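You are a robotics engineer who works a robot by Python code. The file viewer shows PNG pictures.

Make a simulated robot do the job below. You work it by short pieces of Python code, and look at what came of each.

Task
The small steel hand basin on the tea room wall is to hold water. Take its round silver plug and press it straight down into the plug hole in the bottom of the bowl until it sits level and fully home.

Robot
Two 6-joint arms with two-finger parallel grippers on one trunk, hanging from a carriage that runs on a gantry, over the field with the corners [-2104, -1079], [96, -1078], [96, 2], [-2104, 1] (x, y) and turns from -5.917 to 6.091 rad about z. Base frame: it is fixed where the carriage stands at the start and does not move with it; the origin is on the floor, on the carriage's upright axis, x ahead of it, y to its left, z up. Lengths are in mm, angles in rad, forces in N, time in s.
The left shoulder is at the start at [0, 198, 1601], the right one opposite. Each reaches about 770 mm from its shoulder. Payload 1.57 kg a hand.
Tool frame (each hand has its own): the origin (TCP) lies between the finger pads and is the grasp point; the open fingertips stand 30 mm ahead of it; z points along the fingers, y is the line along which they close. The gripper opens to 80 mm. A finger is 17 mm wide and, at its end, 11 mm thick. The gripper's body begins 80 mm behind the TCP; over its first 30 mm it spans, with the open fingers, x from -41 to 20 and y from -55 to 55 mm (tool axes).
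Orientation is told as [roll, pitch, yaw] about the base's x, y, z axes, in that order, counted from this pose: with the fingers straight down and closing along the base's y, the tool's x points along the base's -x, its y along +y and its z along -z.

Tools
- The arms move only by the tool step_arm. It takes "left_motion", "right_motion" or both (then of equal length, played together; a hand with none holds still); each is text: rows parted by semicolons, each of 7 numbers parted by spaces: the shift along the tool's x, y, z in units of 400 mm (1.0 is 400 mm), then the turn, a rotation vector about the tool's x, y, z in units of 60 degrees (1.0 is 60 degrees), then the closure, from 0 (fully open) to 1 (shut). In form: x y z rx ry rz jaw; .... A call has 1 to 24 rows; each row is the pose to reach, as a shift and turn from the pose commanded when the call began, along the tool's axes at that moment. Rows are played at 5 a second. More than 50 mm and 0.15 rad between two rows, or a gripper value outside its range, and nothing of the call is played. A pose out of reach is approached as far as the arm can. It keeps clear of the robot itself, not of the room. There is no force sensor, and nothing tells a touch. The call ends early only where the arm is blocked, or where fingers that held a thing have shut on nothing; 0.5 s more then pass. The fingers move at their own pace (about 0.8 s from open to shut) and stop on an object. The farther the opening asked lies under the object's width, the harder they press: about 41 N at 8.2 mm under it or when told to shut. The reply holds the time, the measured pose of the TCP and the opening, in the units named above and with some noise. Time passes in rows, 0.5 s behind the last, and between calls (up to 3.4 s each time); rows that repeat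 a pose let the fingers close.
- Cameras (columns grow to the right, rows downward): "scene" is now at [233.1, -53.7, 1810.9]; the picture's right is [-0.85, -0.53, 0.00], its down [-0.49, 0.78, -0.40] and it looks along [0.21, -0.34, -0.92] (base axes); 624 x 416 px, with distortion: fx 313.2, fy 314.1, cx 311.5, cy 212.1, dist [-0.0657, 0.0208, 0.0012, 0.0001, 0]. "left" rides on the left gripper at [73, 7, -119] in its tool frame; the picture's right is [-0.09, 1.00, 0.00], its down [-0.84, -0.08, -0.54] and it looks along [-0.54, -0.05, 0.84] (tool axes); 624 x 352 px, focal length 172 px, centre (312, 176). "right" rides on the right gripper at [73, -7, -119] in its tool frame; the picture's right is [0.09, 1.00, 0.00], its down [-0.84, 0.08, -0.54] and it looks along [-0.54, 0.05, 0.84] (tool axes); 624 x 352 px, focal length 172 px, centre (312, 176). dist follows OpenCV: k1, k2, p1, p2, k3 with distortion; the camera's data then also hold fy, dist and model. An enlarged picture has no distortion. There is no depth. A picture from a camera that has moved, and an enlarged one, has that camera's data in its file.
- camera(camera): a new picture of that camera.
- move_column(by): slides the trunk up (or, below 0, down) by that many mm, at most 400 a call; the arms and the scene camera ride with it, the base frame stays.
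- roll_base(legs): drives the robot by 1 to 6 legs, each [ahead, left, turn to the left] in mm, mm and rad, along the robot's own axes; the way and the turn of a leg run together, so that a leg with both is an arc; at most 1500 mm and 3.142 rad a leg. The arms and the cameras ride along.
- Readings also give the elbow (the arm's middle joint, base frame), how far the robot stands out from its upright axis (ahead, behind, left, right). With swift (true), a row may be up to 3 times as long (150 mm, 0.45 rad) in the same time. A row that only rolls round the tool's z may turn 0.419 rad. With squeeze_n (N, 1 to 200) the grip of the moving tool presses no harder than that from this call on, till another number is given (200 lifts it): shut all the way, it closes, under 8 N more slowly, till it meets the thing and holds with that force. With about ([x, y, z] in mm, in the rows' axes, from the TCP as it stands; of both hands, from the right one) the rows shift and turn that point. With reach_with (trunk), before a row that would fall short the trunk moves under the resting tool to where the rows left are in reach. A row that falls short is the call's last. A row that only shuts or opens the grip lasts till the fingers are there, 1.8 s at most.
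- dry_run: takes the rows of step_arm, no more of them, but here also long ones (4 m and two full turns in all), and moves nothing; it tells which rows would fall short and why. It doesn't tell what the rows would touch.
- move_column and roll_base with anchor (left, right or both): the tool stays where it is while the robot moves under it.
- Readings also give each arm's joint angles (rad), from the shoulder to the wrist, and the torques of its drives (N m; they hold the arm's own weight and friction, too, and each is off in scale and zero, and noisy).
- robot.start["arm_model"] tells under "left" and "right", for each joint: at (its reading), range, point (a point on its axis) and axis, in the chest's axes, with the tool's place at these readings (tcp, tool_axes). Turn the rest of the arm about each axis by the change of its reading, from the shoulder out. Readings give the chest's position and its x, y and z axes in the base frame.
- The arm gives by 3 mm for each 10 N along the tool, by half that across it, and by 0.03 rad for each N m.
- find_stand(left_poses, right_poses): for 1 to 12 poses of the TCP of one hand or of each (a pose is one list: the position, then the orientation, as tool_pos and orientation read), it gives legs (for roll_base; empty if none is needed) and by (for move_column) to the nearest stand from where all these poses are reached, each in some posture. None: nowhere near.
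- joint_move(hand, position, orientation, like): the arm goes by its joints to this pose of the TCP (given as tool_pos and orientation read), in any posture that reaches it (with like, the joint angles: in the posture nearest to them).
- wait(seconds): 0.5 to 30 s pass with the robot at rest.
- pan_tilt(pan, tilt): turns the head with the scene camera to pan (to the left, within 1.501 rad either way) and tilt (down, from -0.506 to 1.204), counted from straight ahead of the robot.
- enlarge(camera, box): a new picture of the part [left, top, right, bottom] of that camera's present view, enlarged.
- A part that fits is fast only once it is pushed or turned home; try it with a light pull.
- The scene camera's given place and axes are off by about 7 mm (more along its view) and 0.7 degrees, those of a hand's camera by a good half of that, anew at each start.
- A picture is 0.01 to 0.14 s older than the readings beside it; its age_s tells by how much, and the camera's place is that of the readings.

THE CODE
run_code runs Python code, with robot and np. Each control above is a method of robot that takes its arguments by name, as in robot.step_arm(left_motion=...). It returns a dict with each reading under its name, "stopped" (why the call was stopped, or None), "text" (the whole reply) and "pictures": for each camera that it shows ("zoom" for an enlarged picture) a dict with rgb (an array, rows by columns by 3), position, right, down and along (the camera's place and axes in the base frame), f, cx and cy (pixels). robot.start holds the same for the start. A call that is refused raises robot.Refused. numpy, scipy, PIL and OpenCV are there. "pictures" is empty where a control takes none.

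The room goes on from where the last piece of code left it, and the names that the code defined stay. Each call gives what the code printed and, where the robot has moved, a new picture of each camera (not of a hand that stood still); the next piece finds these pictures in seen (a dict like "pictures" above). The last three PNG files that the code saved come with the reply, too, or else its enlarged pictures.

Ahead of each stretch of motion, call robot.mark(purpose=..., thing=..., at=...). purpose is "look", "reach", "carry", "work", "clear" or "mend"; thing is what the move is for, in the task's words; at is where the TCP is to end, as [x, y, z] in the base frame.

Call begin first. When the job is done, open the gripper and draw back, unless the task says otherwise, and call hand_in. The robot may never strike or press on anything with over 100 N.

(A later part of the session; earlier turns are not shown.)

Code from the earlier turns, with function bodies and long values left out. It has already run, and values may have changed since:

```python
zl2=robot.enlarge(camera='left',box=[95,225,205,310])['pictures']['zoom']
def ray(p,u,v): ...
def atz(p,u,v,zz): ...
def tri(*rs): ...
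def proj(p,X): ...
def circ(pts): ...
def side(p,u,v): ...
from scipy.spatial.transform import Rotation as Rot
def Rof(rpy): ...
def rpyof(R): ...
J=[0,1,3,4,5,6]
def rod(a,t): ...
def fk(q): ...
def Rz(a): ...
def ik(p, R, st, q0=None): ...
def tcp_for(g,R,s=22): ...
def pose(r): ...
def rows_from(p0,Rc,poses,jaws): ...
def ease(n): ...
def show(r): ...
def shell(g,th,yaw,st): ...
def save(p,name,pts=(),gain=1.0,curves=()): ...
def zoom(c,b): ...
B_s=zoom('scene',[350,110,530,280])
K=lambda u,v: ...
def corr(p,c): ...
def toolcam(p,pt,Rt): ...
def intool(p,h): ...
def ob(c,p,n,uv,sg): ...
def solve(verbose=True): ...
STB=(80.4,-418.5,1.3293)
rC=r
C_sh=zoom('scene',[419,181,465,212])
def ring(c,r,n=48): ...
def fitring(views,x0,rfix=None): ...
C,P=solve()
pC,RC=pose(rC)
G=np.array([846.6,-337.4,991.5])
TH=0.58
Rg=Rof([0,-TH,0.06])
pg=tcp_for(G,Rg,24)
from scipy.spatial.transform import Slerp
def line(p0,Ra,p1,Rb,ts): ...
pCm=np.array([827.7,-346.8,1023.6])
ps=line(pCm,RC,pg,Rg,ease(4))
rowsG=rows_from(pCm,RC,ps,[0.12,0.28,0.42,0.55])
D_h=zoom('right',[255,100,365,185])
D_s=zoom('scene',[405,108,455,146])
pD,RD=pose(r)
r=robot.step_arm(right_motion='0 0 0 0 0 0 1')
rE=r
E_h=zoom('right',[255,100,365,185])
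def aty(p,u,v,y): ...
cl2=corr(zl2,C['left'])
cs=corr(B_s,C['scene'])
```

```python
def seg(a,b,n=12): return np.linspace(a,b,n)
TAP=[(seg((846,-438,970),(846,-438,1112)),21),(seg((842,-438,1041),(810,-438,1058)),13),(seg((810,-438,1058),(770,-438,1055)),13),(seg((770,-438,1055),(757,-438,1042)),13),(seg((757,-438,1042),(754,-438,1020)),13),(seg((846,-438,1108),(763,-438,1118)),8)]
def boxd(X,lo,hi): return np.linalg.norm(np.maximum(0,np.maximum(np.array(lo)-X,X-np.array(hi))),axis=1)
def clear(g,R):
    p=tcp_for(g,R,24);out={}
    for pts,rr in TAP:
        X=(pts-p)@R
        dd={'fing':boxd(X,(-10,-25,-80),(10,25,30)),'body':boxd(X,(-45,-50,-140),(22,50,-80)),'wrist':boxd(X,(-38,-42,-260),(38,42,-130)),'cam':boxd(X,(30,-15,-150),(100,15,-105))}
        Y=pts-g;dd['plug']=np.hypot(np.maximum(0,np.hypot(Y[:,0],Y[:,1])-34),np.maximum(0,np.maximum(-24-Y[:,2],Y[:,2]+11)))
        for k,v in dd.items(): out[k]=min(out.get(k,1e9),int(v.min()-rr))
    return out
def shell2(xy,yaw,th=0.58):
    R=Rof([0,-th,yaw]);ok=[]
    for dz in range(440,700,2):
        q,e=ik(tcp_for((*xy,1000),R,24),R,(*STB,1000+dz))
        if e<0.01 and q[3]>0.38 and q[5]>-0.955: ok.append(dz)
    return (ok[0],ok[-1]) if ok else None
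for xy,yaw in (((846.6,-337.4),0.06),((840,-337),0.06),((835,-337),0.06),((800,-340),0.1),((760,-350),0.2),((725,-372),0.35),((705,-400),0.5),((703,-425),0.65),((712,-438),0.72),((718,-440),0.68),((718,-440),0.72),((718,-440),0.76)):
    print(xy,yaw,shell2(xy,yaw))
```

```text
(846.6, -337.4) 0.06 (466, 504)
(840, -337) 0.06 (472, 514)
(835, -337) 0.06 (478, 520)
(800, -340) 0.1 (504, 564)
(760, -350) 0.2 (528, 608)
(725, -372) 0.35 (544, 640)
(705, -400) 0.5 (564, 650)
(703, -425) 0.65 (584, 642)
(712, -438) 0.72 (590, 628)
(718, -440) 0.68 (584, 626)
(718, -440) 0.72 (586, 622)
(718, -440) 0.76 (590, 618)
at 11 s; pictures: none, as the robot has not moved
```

```python
from scipy.interpolate import CubicSpline
H=1570
W=np.array([(836,-337,486,0.06),(800,-337,518,0.09),(760,-343,548,0.17),(724,-364,572,0.32),(706,-396,586,0.5),(709,-425,591,0.64),(718,-440,591,0.72)],float)
def swing(W,H,n):
    L=np.r_[0,np.cumsum(np.linalg.norm(np.diff(W*[1,1,1,150],axis=0),axis=1))];cs_=CubicSpline(L/L[-1],W)
    return [(np.array([w[0],w[1],H-w[2]]),Rof([0,-TH,w[3]])) for w in cs_(ease(n))]
for g,R in swing(W,H,14):
    q,e=ik(tcp_for(g,R,24),R,(*STB,H));print(g.round(),q[J].round(2),round(e,1),clear(g,R))
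R=Rof([0,-TH,0.72])
for zz in (950,920,890,860): print(zz,clear(np.array([718,-440,zz]),R))
```

```text
[ 830. -337. 1078.] [ 1.05  0.63  0.82 -0.15 -0.89  0.28] 0.0 {'fing': 55, 'body': 50, 'wrist': 89, 'cam': 90, 'plug': 47}
[ 820. -337. 1069.] [ 1.04  0.59  0.86 -0.15 -0.89  0.28] 0.0 {'fing': 57, 'body': 46, 'wrist': 87, 'cam': 89, 'plug': 49}
[ 807. -337. 1058.] [ 1.04  0.54  0.91 -0.15 -0.88  0.27] 0.0 {'fing': 60, 'body': 45, 'wrist': 85, 'cam': 90, 'plug': 53}
[ 792. -337. 1045.] [ 1.04  0.48  0.96 -0.14 -0.87  0.25] 0.0 {'fing': 60, 'body': 44, 'wrist': 82, 'cam': 93, 'plug': 57}
[ 774. -339. 1032.] [ 1.04  0.41  1.02 -0.11 -0.86  0.2 ] 0.0 {'fing': 57, 'body': 41, 'wrist': 79, 'cam': 100, 'plug': 53}
[ 756. -344. 1020.] [ 1.06  0.35  1.07 -0.07 -0.84  0.12] 0.0 {'fing': 54, 'body': 38, 'wrist': 75, 'cam': 108, 'plug': 47}
[ 739. -352. 1008.] [ 1.09  0.28  1.12  0.   -0.82 -0.01] 0.0 {'fing': 48, 'body': 36, 'wrist': 74, 'cam': 116, 'plug': 44}
[ 724. -364.  998.] [ 1.15  0.23  1.16  0.1  -0.81 -0.19] 0.0 {'fing': 41, 'body': 39, 'wrist': 75, 'cam': 118, 'plug': 43}
[ 712. -379.  990.] [ 1.22  0.2   1.17  0.22 -0.82 -0.41] 0.0 {'fing': 36, 'body': 43, 'wrist': 77, 'cam': 119, 'plug': 43}
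[ 706. -395.  984.] [ 1.31  0.19  1.15  0.34 -0.84 -0.64] 0.0 {'fing': 32, 'body': 47, 'wrist': 78, 'cam': 120, 'plug': 42}
[ 706. -411.  981.] [ 1.39  0.22  1.09  0.43 -0.87 -0.84] 0.0 {'fing': 28, 'body': 50, 'wrist': 79, 'cam': 119, 'plug': 41}
[ 709. -424.  979.] [ 1.45  0.26  1.02  0.5  -0.9  -0.99] 0.0 {'fing': 25, 'body': 53, 'wrist': 80, 'cam': 118, 'plug': 40}
[ 714. -434.  979.] [ 1.49  0.31  0.94  0.54 -0.92 -1.11] 0.0 {'fing': 23, 'body': 53, 'wrist': 80, 'cam': 117, 'plug': 39}
[ 718. -440.  979.] [ 1.51  0.36  0.87  0.57 -0.93 -1.18] 0.0 {'fing': 23, 'body': 52, 'wrist': 80, 'cam': 116, 'plug': 39}
950 {'fing': 39, 'body': 40, 'wrist': 81, 'cam': 112, 'plug': 68}
920 {'fing': 55, 'body': 35, 'wrist': 74, 'cam': 111, 'plug': 91}
890 {'fing': 71, 'body': 38, 'wrist': 69, 'cam': 117, 'plug': 109}
860 {'fing': 89, 'body': 53, 'wrist': 68, 'cam': 129, 'plug': 132}
at 11 s; pictures: none, as the robot has not moved
```

```python
pE,RE=pose(rE)
g1=np.array([836,-337,998.8]);R1=Rof([0,-TH,0.06]);p1=tcp_for(g1,R1,24)
robot.mark(purpose='carry',thing='round silver plug',at=[round(float(v)) for v in tcp_for((718,-440,870),Rof([0,-TH,0.72]),24)])
ps=[(pg+[-1,0,3.5],R1),(pg+[-5.5,0.2,6],R1),(p1,R1)]
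r=robot.step_arm(right_motion=rows_from(pg,Rg,ps,[1]*3));show(r)
if r['stopped'] is None and r['right_opening']>15:
    r=robot.move_column(by=85);show(r)
rF=r
F_h=zoom('right',[255,100,365,185]);save(F_h,'a.png')
pF,RF=pose(rF)
ps=[(tcp_for(g,R,24),R) for g,R in swing(W,H,12)]
pFm=(pF+p1+[0,0,85])/2
rowsS=rows_from(pFm,R1,ps,[1]*len(ps))
print(pFm,robot.dry_run(right_motion=rowsS)['text'])
```

```text
{'stopped': None, 't': 11.6, 'right_tool_pos': [822.6, -337.1, 1018.2], 'right_orientation': [-0.002, -0.583, 0.058], 'right_opening': 19.3, 'right_joint angles': [1.054, 0.651, 0.0, 0.815, -0.154, -0.899, 0.279], 'right_joint torques': [-0.36, 12.0, -0.23, 4.58, -0.18, 0.53, -0.05], 'robot x, y, heading': [80.8, -419.0, 1.326], 'chest position': [80.2, -416.9, 1484.7]}
{'stopped': None, 't': 13.1, 'right_tool_pos': [822.3, -338.3, 1102.6], 'right_orientation': [-0.002, -0.583, 0.058], 'right_opening': 19.3, 'right_joint angles': [1.054, 0.656, 0.0, 0.803, -0.155, -0.892, 0.281], 'right_joint torques': [-0.41, 11.96, -0.16, 4.47, -0.1, 0.48, -0.07], 'robot x, y, heading': [80.8, -419.0, 1.326], 'chest position': [81.2, -416.6, 1571.0]}
[ 822.586 -338.044 1103.238] every row is in reach
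at 13 s; pictures: scene, right, left, a.png
```

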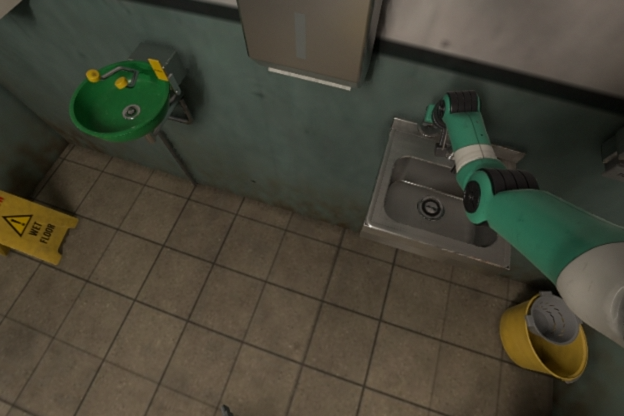

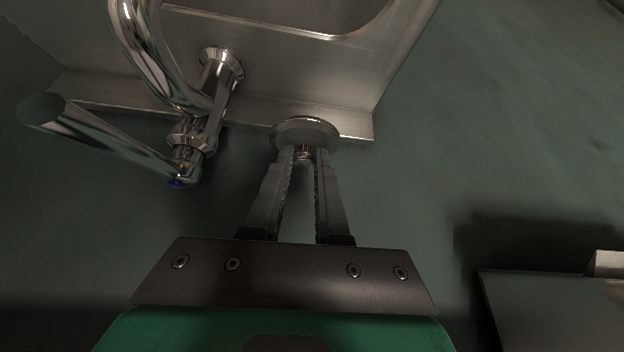

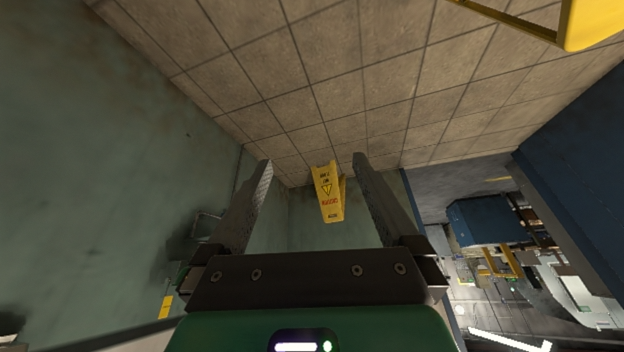

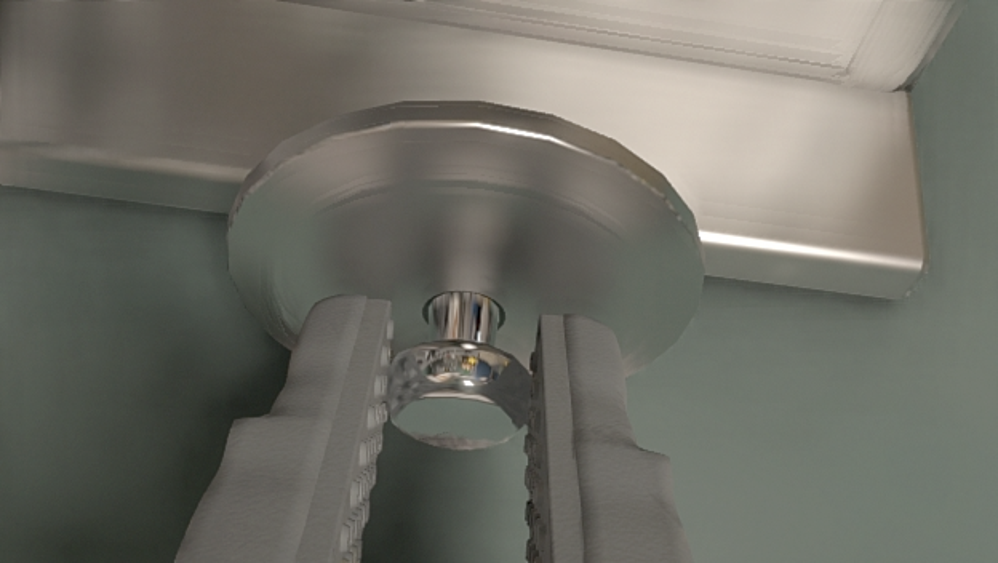

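```python
r=robot.step_arm(right_motion=rowsS);show(r);rG=r
pS,RS=ps[-1];print(pS)
G_hfull=robot.camera(camera='right')['pictures']['right']
u,v=proj(corr(G_hfull,C['right']),P['drain']);print(u,v)
G_h=zoom('right',[u-65,max(0,v-40),u+65,max(0,v-40)+76])
G_sfull=robot.camera(camera='scene')['pictures']['scene']
u,v=proj(corr(G_sfull,C['scene']),P['drain'])
G_s=zoom('scene',[u-35,v-35,u+45,v+20])
cur=[ring(P['drain'],46),ring(P['drain'],34)]
save(corr(G_h,C['right']),'a.png',[P['drain']],curves=cur);save(corr(G_s,C['scene']),'b.png',[P['drain']],curves=cur)
```

```text
{'stopped': None, 't': 16.0, 'right_tool_pos': [708.7, -448.9, 1000.4], 'right_orientation': [0.002, -0.572, 0.717], 'right_opening': 19.3, 'right_joint angles': [1.517, 0.358, 0.0, 0.874, 0.562, -0.935, -1.178], 'right_joint torques': [-0.35, 8.88, -0.18, 3.32, 0.41, 0.28, -0.09], 'robot x, y, heading': [80.8, -419.0, 1.326], 'chest position': [81.2, -416.6, 1570.6]}
[ 708.112 -448.673  999.075]
310.02278635641795 61.30210977453915
at 16 s; pictures: scene, right, a.png, b.png
```

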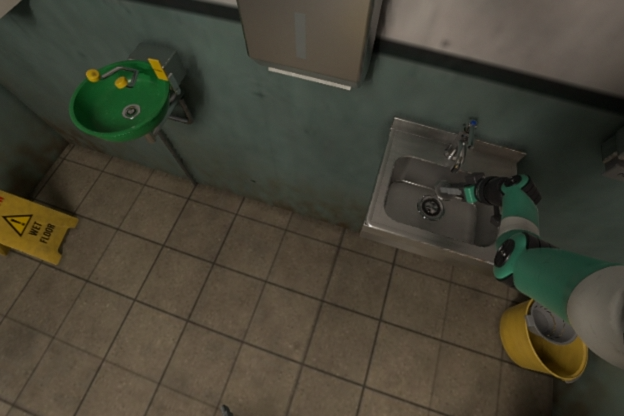

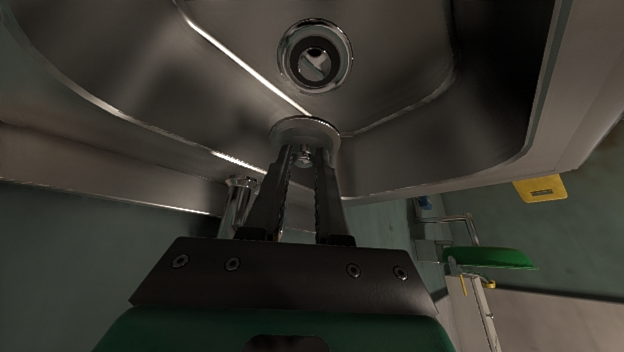

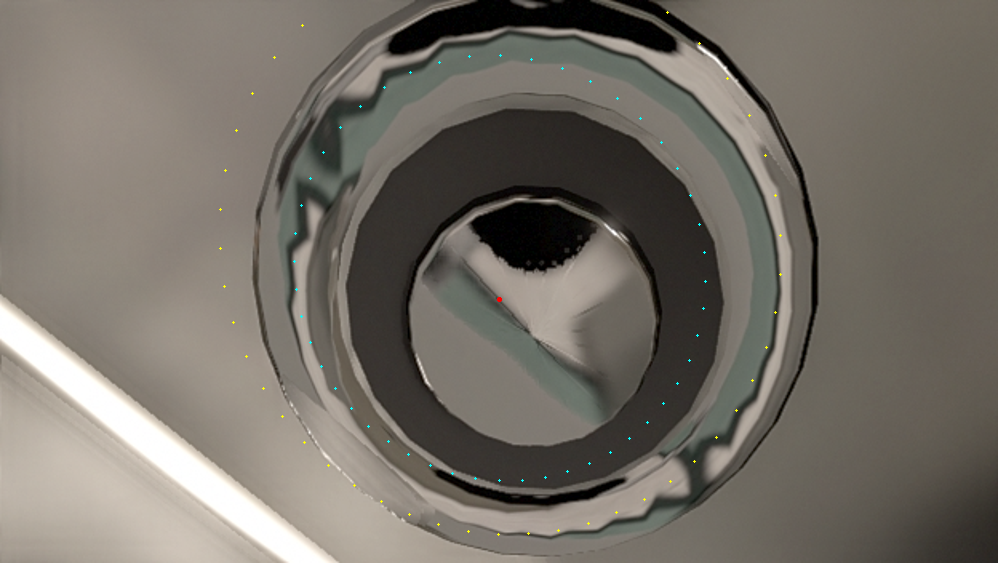

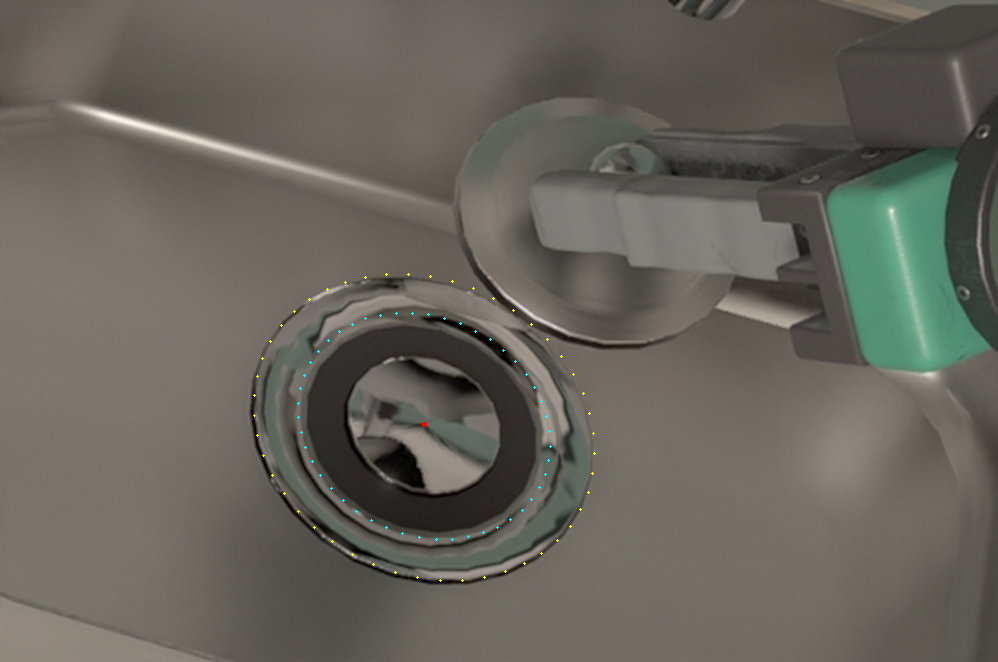

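```python
ob('right',G_h,'drain',K(533,336),0.004);ob('scene',G_s,'drain',K(424,425),0.001)
C,P=solve()
pG,RG=pose(rG)
G_h2=zoom('right',[240,12,390,100]);G_hp=zoom('right',[255,100,365,185])
ch=corr(G_h,C['right']);cs=corr(G_s,C['scene'])
blk_h=[(505,109),(575,111),(637,138),(685,185),(714,242),(723,303),(712,362),(684,413),(642,455),(588,481),(530,489),(472,479),(420,450),(380,406),(355,350),(347,290),(360,230),(392,175),(442,131)]
blk_s=[(441,120),(510,129),(576,160),(632,207),(672,266),(691,330),(688,394),(661,448),(616,489),(515,510),(430,497),(362,464),(300,413),(262,350),(252,280),(272,205),(310,160),(372,130)]
print('black',fitring([(ch,blk_h),(corr(C_sh,C['scene']),blk_s)],[715,-438,845,31]))
out_h=[(253,262),(262,190),(290,115),(340,48),(700,37),(770,108),(803,170),(818,240),(814,320),(785,400),(740,468),(660,528),(540,556),(440,538),(340,475),(280,385)]
out_s=[(400,29),(540,50),(660,108),(760,215),(800,340),(785,460),(700,560),(560,607),(440,599),(320,548),(210,450),(150,330),(148,225),(200,120),(290,55)]
print('outer',fitring([(ch,out_h),(corr(C_sh,C['scene']),out_s)],[715,-438,845,46]))
gG=pG+RG@[0,0,24];print('grasp point',gG)
cur=[ring(gG-[0,0,15],33.7),ring(gG-[0,0,18.5],33.7)]
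save(corr(G_h2,C['right']),'a.png',[P['drain']],curves=[ring(P['drain'],45.5),ring(P['drain'],34)])
save(corr(G_hp,C['right']),'b.png',curves=cur);save(cs,'c.png',curves=cur)
```

```text
cost 13.202745676890295 [0.8 1.1 1.1 0.8 0.5 0.3 0.3 0.4 0.2 0.  0.1 0.1 0.3 0.3 0.2 0.1 0.1 0.2
 0.  0.4 0.2 0.2 0.3 0.2 0.1 0.2 0.1 0.4 0.2 0.1 0.2 0.2 0.3 0.4 0.3 0.1
 0.3 0.5 0.  0.1 0.1 0.3 0.3 0.3 0.5 0.3 0.2]
scene [ 1.3 -2.  17.9] [0.22 0.06 0.04]
right [7.4 1.4 3.8] [-0.01  0.19 -0.18]
left [-0.8 -5.4 -6.1] [ 0.1   0.14 -0.27]
tipd [-0.2  0.5 -0.2] [0.5 0.3 0.9]
s1 [ 18.4  33.6 -87.7] [1.6 0.9 1.6]
s2 [ 18.4  18.4 -87.7] [1.8 0.6 1.6]
knob [ 846.7 -337.4  996.1] [1.9 0.6 1.8]
tap [ 845.4 -438.6 1116. ] [3.1 2.  2.3]
lever [ 760.6 -438.8 1117.7] [2.1 2.  2.2]
bsR [ 882.  -636.7 1014.9] [4.  5.1 3.6]
bsL [ 882.3 -239.5 1016.2] [3.9 1.9 4.1]
cFL [ 538.5 -240.3  968.2] [2.3 2.2 2.8]
spout [ 754.3 -437.4 1015.1] [3.4 3.  3.2]
drain [ 713.5 -437.4  852.5] [1.2 0.8 2.1]
black (array([ 713.677, -437.559,  850.148,   30.632]), np.float64(0.36450917029331575))
outer (array([ 713.807, -437.642,  850.019,   45.54 ]), np.float64(0.3712387734327159))
grasp point [ 718.461 -440.327  980.22 ]
at 16 s; pictures: a.png, b.png, c.png
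```

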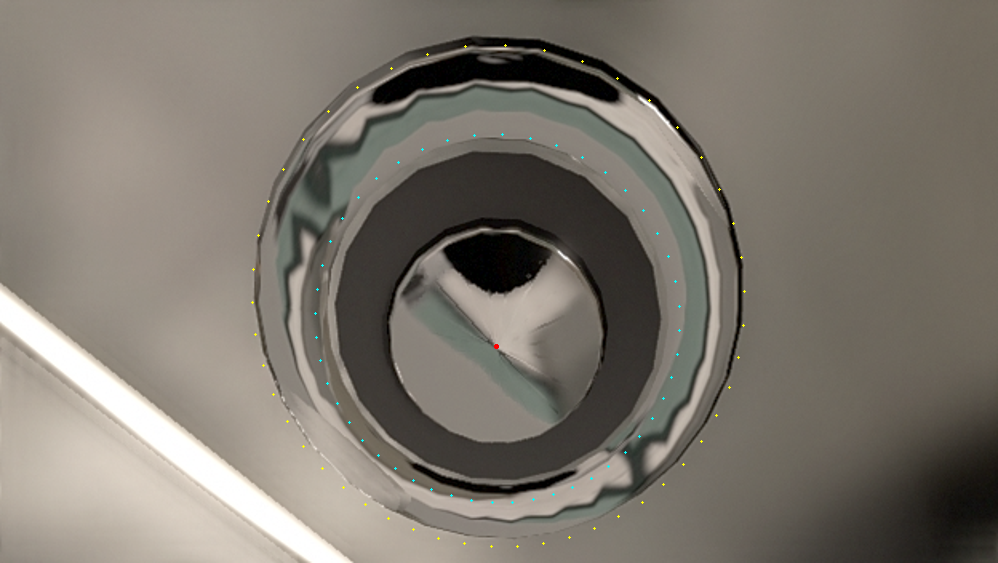

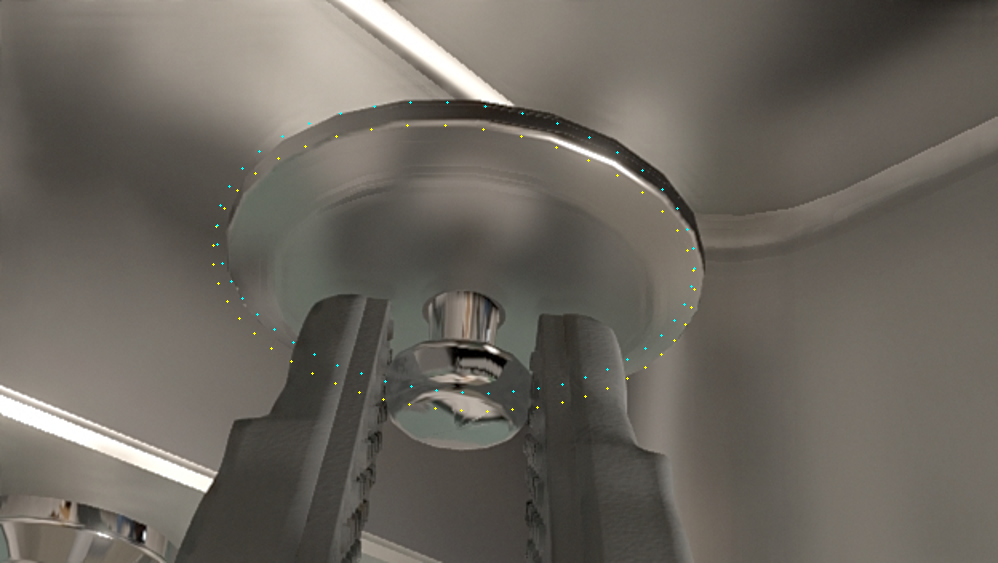

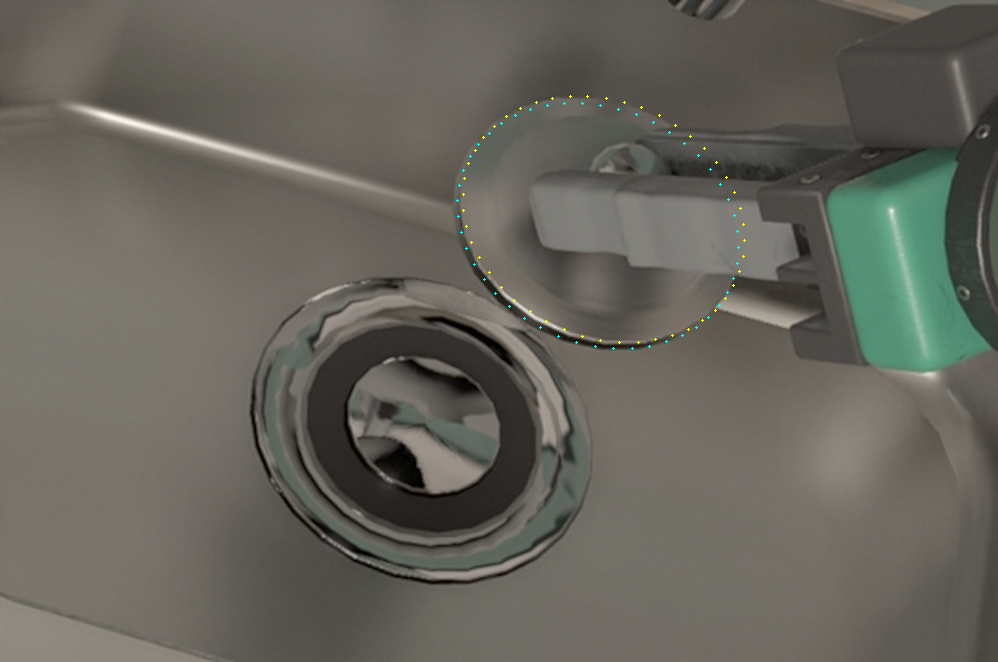

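```python
robot.mark(purpose='carry',thing='round silver plug',at=[704,-446,897])
r=robot.move_column(by=-93);show(r);rH=r
pH,RH=pose(rH);gH=pH+RH@[0,0,24];print(gH)
H_h=zoom('right',[240,85,380,175])
H_sfull=robot.camera(camera='scene')['pictures']['scene']
DR=np.array([713.7,-437.5,850.])
u,v=proj(corr(H_sfull,C['scene']),DR)
H_s=zoom('scene',[u-26,v-22,u+32,v+18]);H_s2=zoom('scene',[u-30,v-40,u+100,v+60])
cur=[ring(gH-[0,0,15],33.7),ring(DR,45.5)]
save(corr(H_h,C['right']),'a.png',curves=cur);save(corr(H_s,C['scene']),'b.png',curves=cur);save(H_s2,'c.png')
```

```text
{'stopped': None, 't': 17.7, 'right_tool_pos': [708.2, -447.2, 907.0], 'right_orientation': [0.002, -0.572, 0.717], 'right_opening': 19.3, 'right_joint angles': [1.515, 0.356, 0.0, 0.88, 0.56, -0.937, -1.175], 'right_joint torques': [-0.12, 9.39, -0.09, 3.52, 0.49, 0.28, -0.08], 'robot x, y, heading': [80.8, -419.0, 1.326], 'chest position': [81.3, -416.1, 1477.3]}
[ 717.961 -438.627  886.82 ]
at 18 s; pictures: scene, right, left, a.png, b.png, c.png
```

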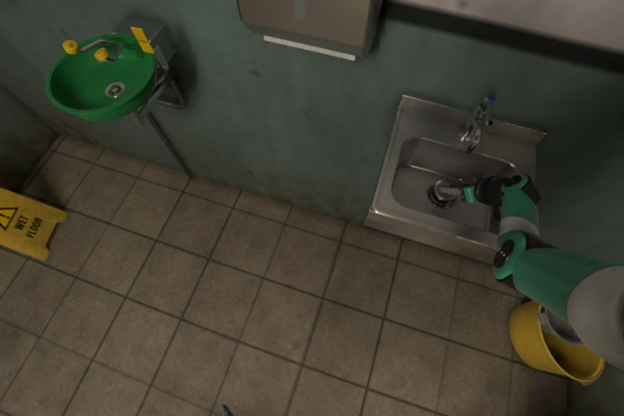

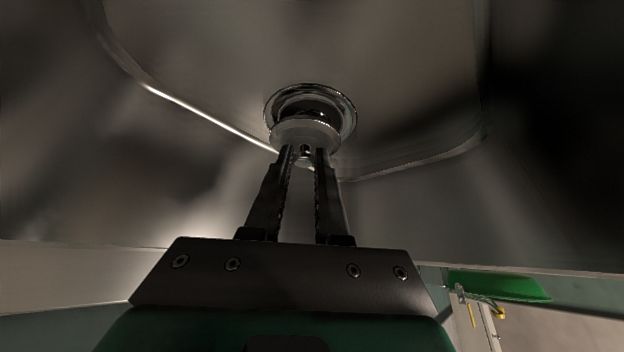

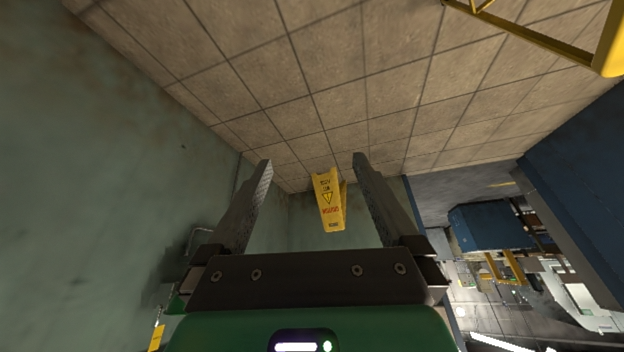

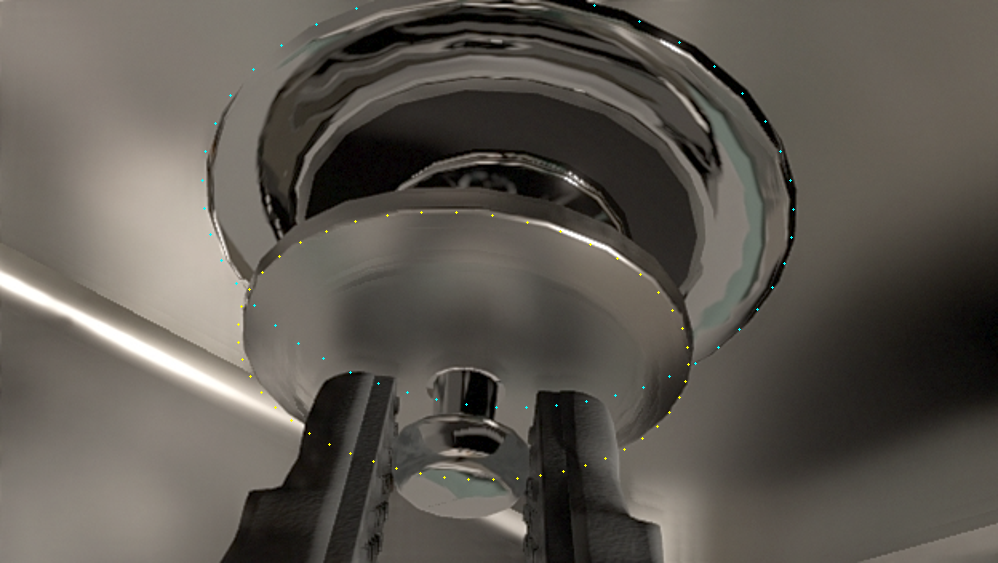

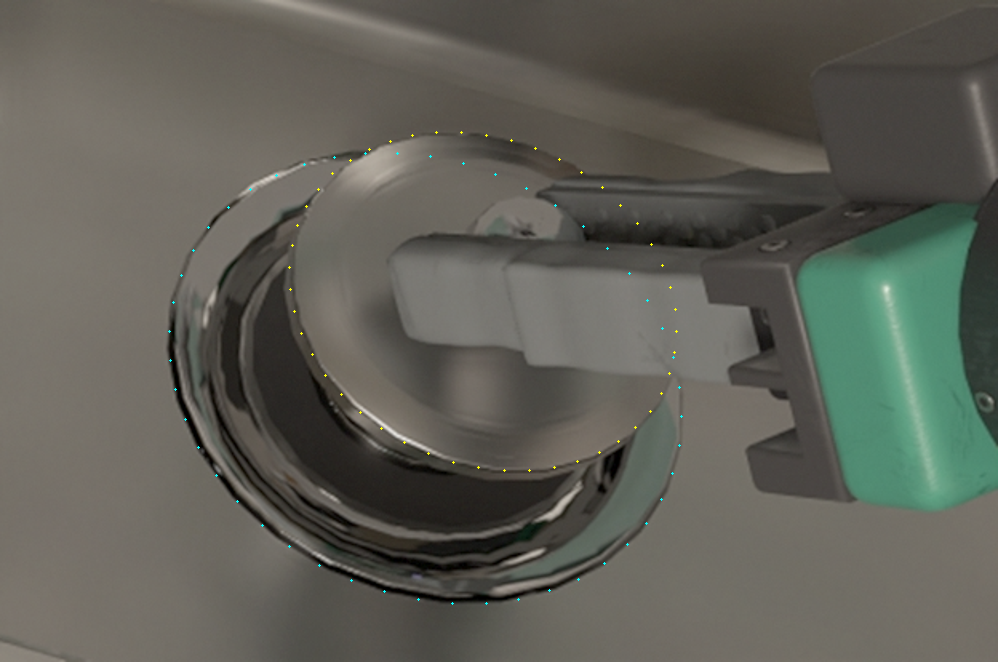

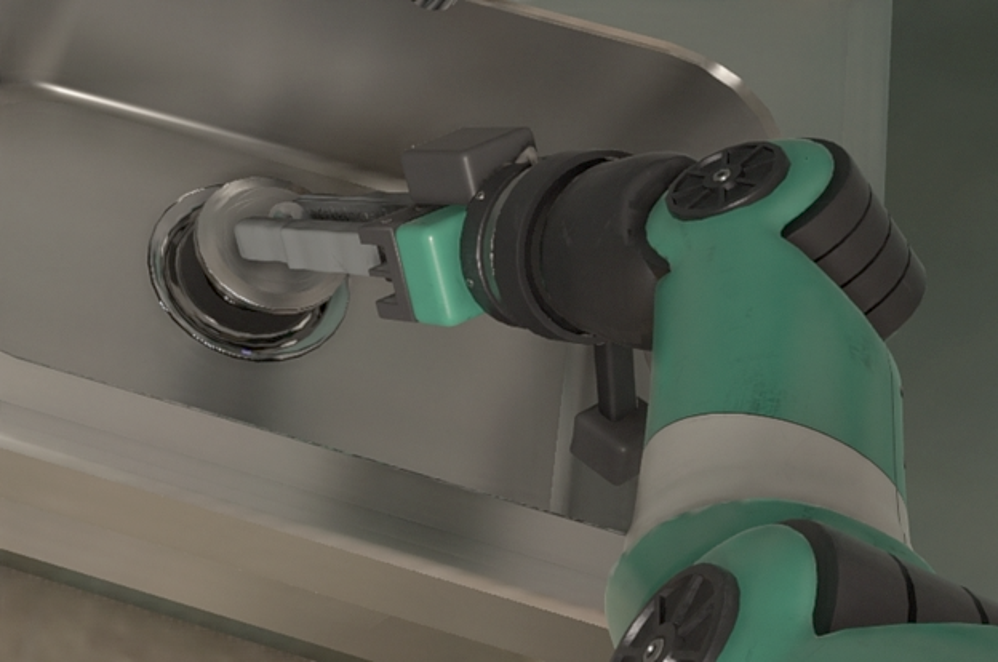

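```python
def rel(ds,jaw=1,R=None,Rt=None):
    R=RS if R is None else R
    js=jaw if hasattr(jaw,'__len__') else [jaw]*len(ds)
    return rows_from(np.zeros(3),R,[(np.array(d,float),R) for d in ds],js)
rowsI=rel([(-2.5,0.7,-1.5),(-4.2,1.2,-4),(-4.2,1.2,-7.5),(-4.2,1.2,-11),(-4.2,1.2,-14),(-4.2,1.2,-16.5)])
print(robot.dry_run(right_motion=rowsI+'; '+rel([(-4.2,1.2,-29)]))['text'])
robot.mark(purpose='work',thing='round silver plug into the plug hole',at=[704,-446,890])
r=robot.step_arm(right_motion=rowsI);show(r);rI=r
def look(r,tag):
    p,R=pose(r);g=p+R@[0,0,24];print('grasp point',g)
    h=zoom('right',[240,85,380,175])
    sf=robot.camera(camera='scene')['pictures']['scene']
    s_=zoom('scene',[415,174,473,214])
    cur=[ring(g-[0,0,15],33.7),ring(DR,45.5)]
    save(corr(h,C['right']),'a.png',curves=cur);save(corr(s_,C['scene']),'b.png',curves=cur)
    PICS[tag]=(h,s_,r)
PICS={}
look(r,'I')
```

```text
every row is in reach
{'stopped': None, 't': 19.3, 'right_tool_pos': [704.0, -446.8, 888.9], 'right_orientation': [0.003, -0.578, 0.715], 'right_opening': 19.3, 'right_joint angles': [1.515, 0.386, 0.0, 0.747, 0.607, -0.85, -1.244], 'right_joint torques': [-0.54, 9.51, -0.21, 3.35, 0.43, 0.24, -0.09], 'robot x, y, heading': [80.8, -419.0, 1.326], 'chest position': [81.3, -416.1, 1477.3]}
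grasp point [ 713.854 -438.149  868.799]
at 19 s; pictures: scene, right, a.png, b.png
```

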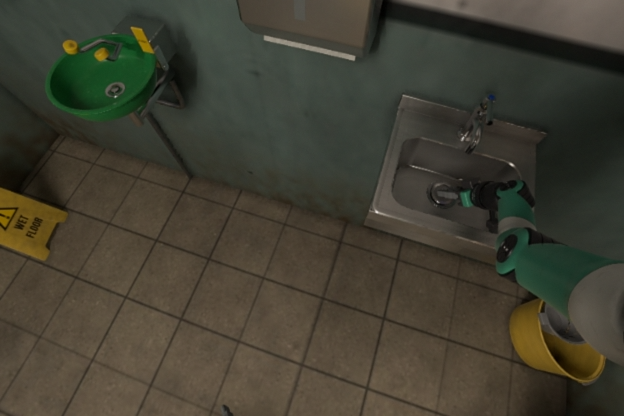

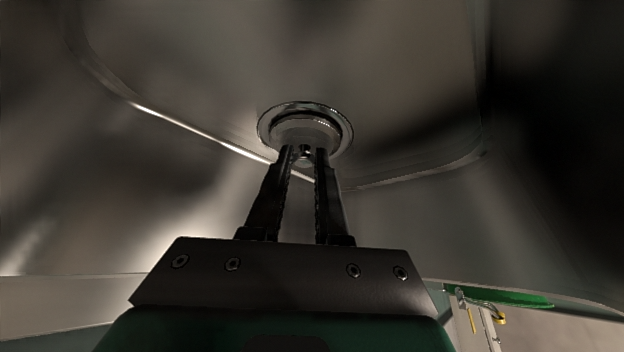

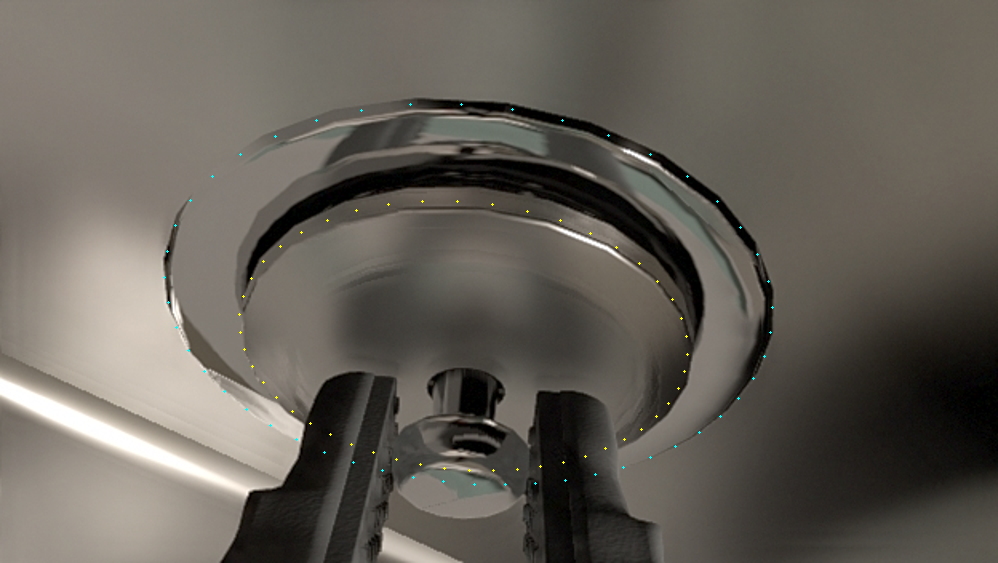

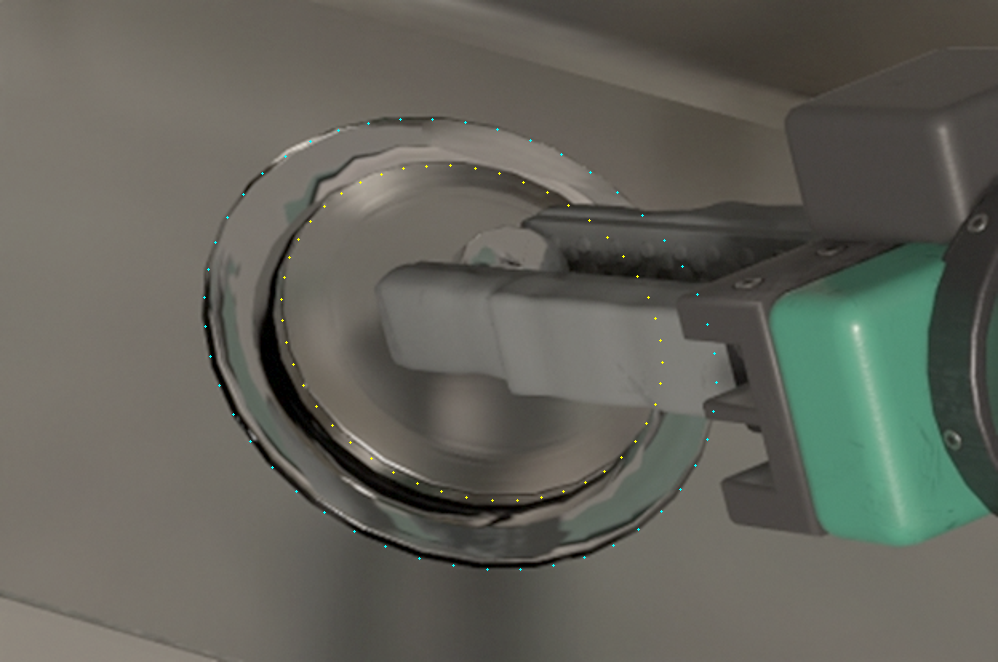

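```python
robot.mark(purpose='work',thing='round silver plug into the plug hole',at=[704,-446,881])
r=robot.step_arm(right_motion=rel([(0,0.2,-2.5),(0,0.3,-5),(0,0.3,-7),(0,0.3,-9)]));show(r);rJ=r
look(r,'J')
```

```text
{'stopped': None, 't': 20.4, 'right_tool_pos': [705.4, -446.2, 886.7], 'right_orientation': [0.005, -0.586, 0.725], 'right_opening': 19.3, 'right_joint angles': [1.524, 0.41, 0.0, 0.682, 0.646, -0.827, -1.302], 'right_joint torques': [1.1, 5.54, -0.28, -0.06, -1.28, 1.79, 0.06], 'robot x, y, heading': [80.7, -419.0, 1.326], 'chest position': [81.3, -415.9, 1477.6]}
grasp point [ 715.255 -437.309  866.704]
at 20 s; pictures: scene, a.png, b.png
```

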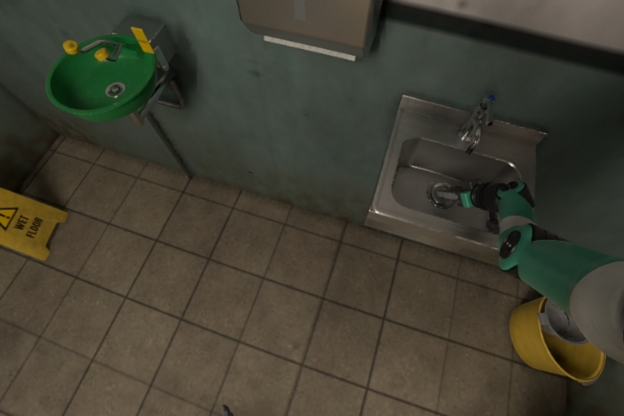

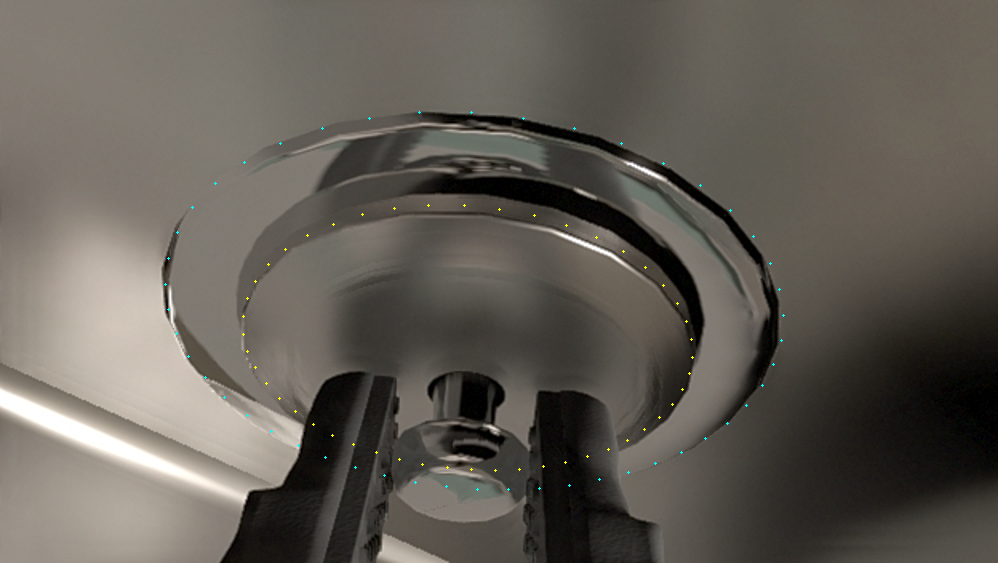

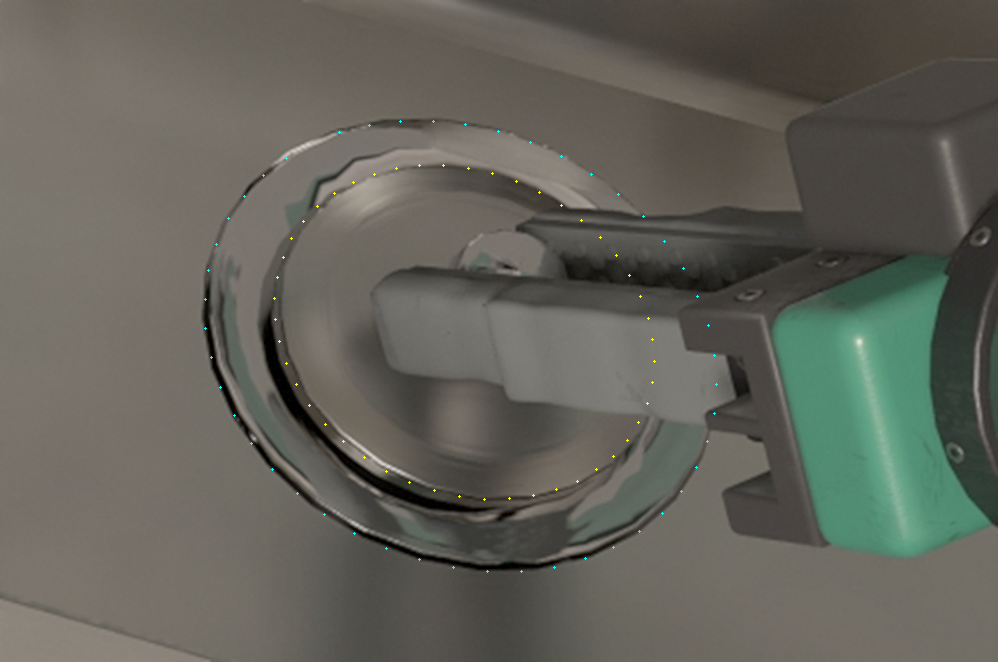

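```python
tau0=(np.array(rI['right_joint torques'])+np.array(rH['right_joint torques']))/2
def force(r):
    q=np.array(r['right_joint angles']);Jm=[]
    def gp(q):
        a,B,_=fk(q);return Rz(STB[2])@(a+B[:,2]*24)
    for i in J:
        d=np.zeros(7);d[i]=1e-4;Jm.append((gp(q+d)-gp(q))/1e-4/1000)
    Jm=np.array(Jm);dt=(np.array(r['right_joint torques'])-tau0)[J];w=1/np.array([.3,.5,.4,.12,.12,.1])
    F=np.linalg.lstsq(Jm*w[:,None],dt*w,rcond=None)[0];return F,(Jm@F-dt)
print(force(rJ))
# deck height from tap flange foot in two hand views
cE=corr(E_h,C['right'])
print('rim thickness', [atz(cE,*K(440,124),977), atz(cE,*K(440,100),974),atz(cE,*K(440,100),973)])
J_h=zoom('right',[250,96,360,158]);save(J_h,'a.png',gain=1.3)
J_s=zoom('scene',[422,178,462,212]);save(J_s,'b.png',gain=1.3)
```

```text
(array([ 10.101,  -2.207, -23.945]), array([-0.199, -0.004,  0.472, -0.11 , -0.024, -0.145]))
rim thickness [array([ 814.648, -343.777,  977.   ]), array([ 814.079, -344.057,  974.   ]), array([ 815.155, -344.049,  973.   ])]
at 20 s; pictures: a.png, b.png
```

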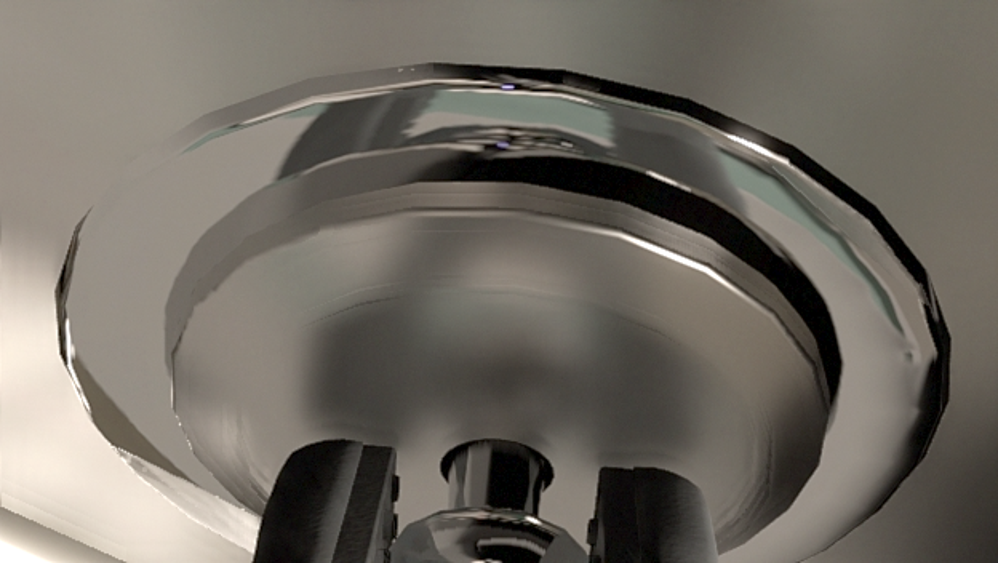

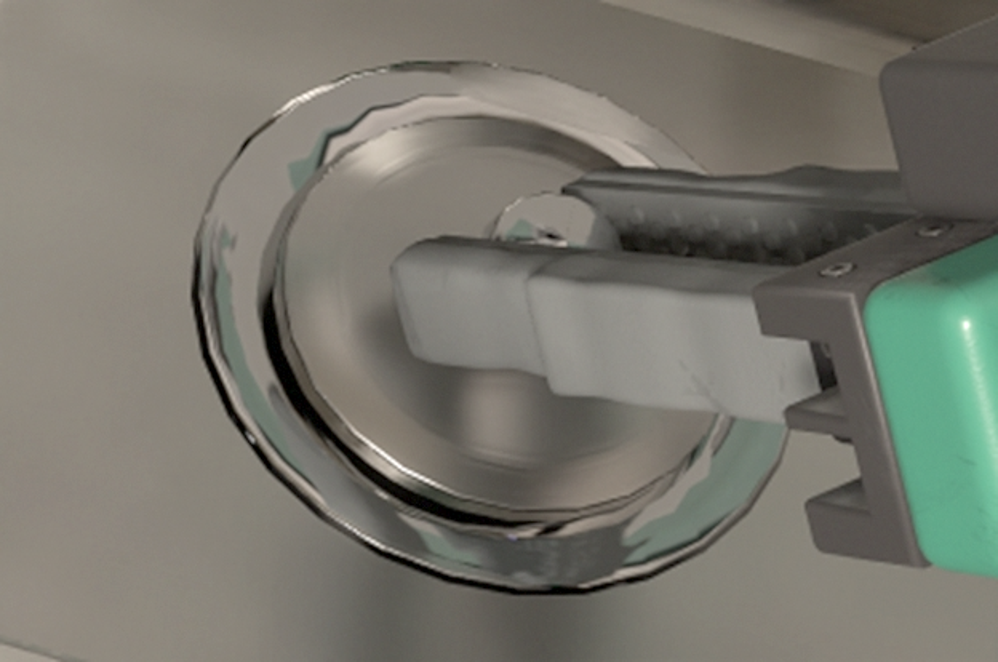

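```python
rowsK=rel([(-0.8,-0.1,-2),(-1.4,-0.2,-4),(-1.6,-0.3,-5.5)])
print(robot.dry_run(right_motion=rowsK)['text'])
robot.mark(purpose='work',thing='round silver plug into the plug hole',at=[704,-446,885])
r=robot.step_arm(right_motion=rowsK);show(r);rK=r
print(force(r));look(r,'K')
```

```text
every row is in reach
{'stopped': 'stopped in row 3 (right hand): the arm was blocked; the commanded pose is now the measured one', 't': 21.6, 'right_tool_pos': [705.6, -446.0, 886.2], 'right_orientation': [0.006, -0.594, 0.726], 'right_opening': 19.2, 'right_joint angles': [1.527, 0.41, 0.0, 0.675, 0.663, -0.82, -1.323], 'right_joint torques': [-0.57, 8.78, -0.28, 2.67, 0.07, 0.17, 0.03], 'robot x, y, heading': [78.4, -417.2, 1.327], 'chest position': [81.3, -417.6, 1477.0]}
(array([ 0.416,  0.155, -3.301]), array([ 0.183, -0.508, -0.014,  0.116,  0.04 , -0.115]))
grasp point [ 715.549 -436.975  866.311]
at 22 s; pictures: scene, a.png, b.png
```

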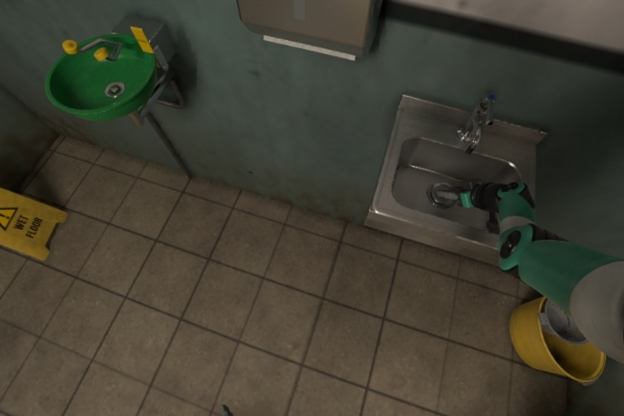

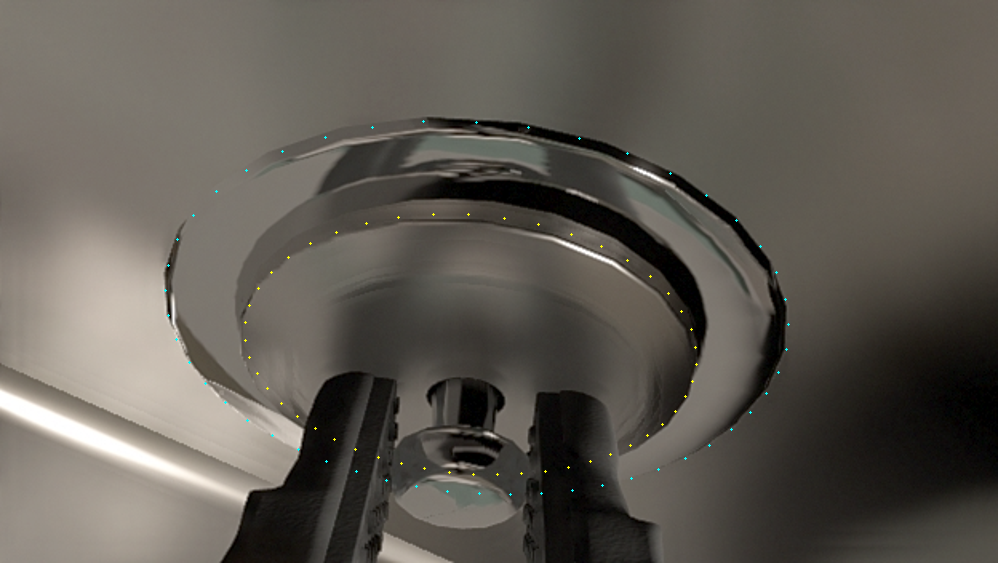

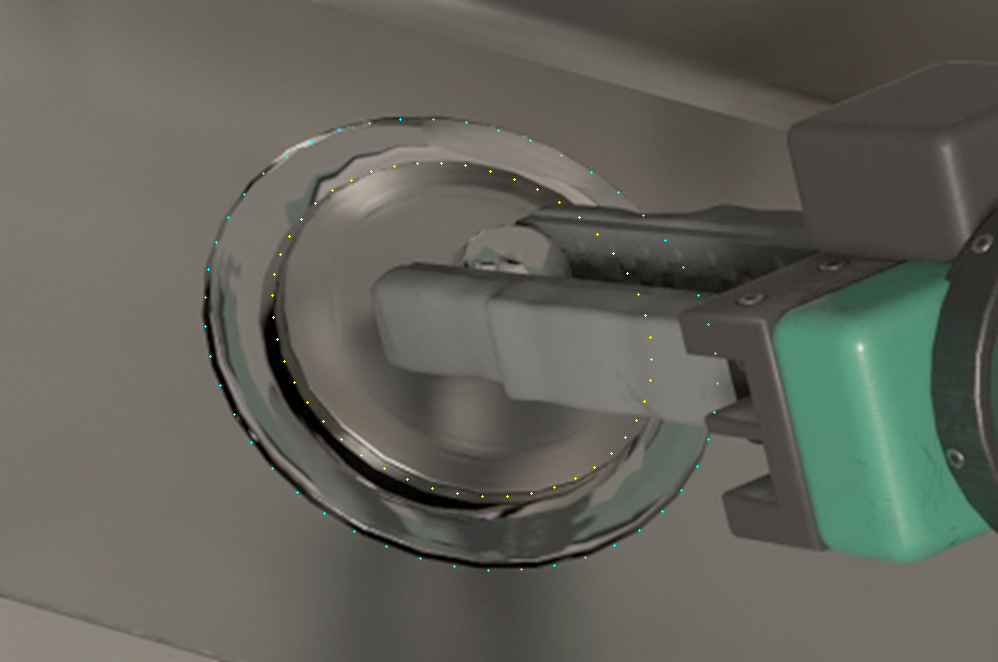

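```python
K_h=zoom('right',[250,96,360,158]);K_s=zoom('scene',[422,178,462,212])
pK,RK=pose(rK)
robot.mark(purpose='work',thing='round silver plug (light pull to check it)',at=[706,-446,888])
r=robot.step_arm(right_motion=rel([(0,0,1),(0,0,2)],R=RK));show(r);rL=r
print(force(r))
L_h=zoom('right',[250,96,360,158]);L_s=zoom('scene',[422,178,462,212])
save(K_h,'a.png',gain=1.3);save(L_h,'b.png',gain=1.3);save(L_s,'c.png',gain=1.3)
```

```text
{'stopped': None, 't': 22.4, 'right_tool_pos': [704.8, -447.0, 888.6], 'right_orientation': [0.007, -0.59, 0.723], 'right_opening': 19.2, 'right_joint angles': [1.525, 0.401, 0.0, 0.698, 0.651, -0.833, -1.304], 'right_joint torques': [-0.04, 8.84, -0.14, 3.64, 0.34, 0.05, -0.01], 'robot x, y, heading': [78.1, -417.2, 1.327], 'chest position': [80.8, -417.6, 1477.7]}
(array([-2.006, -0.889,  1.761]), array([ 0.047,  0.267, -0.334,  0.019, -0.004, -0.075]))
at 22 s; pictures: scene, a.png, b.png, c.png
```

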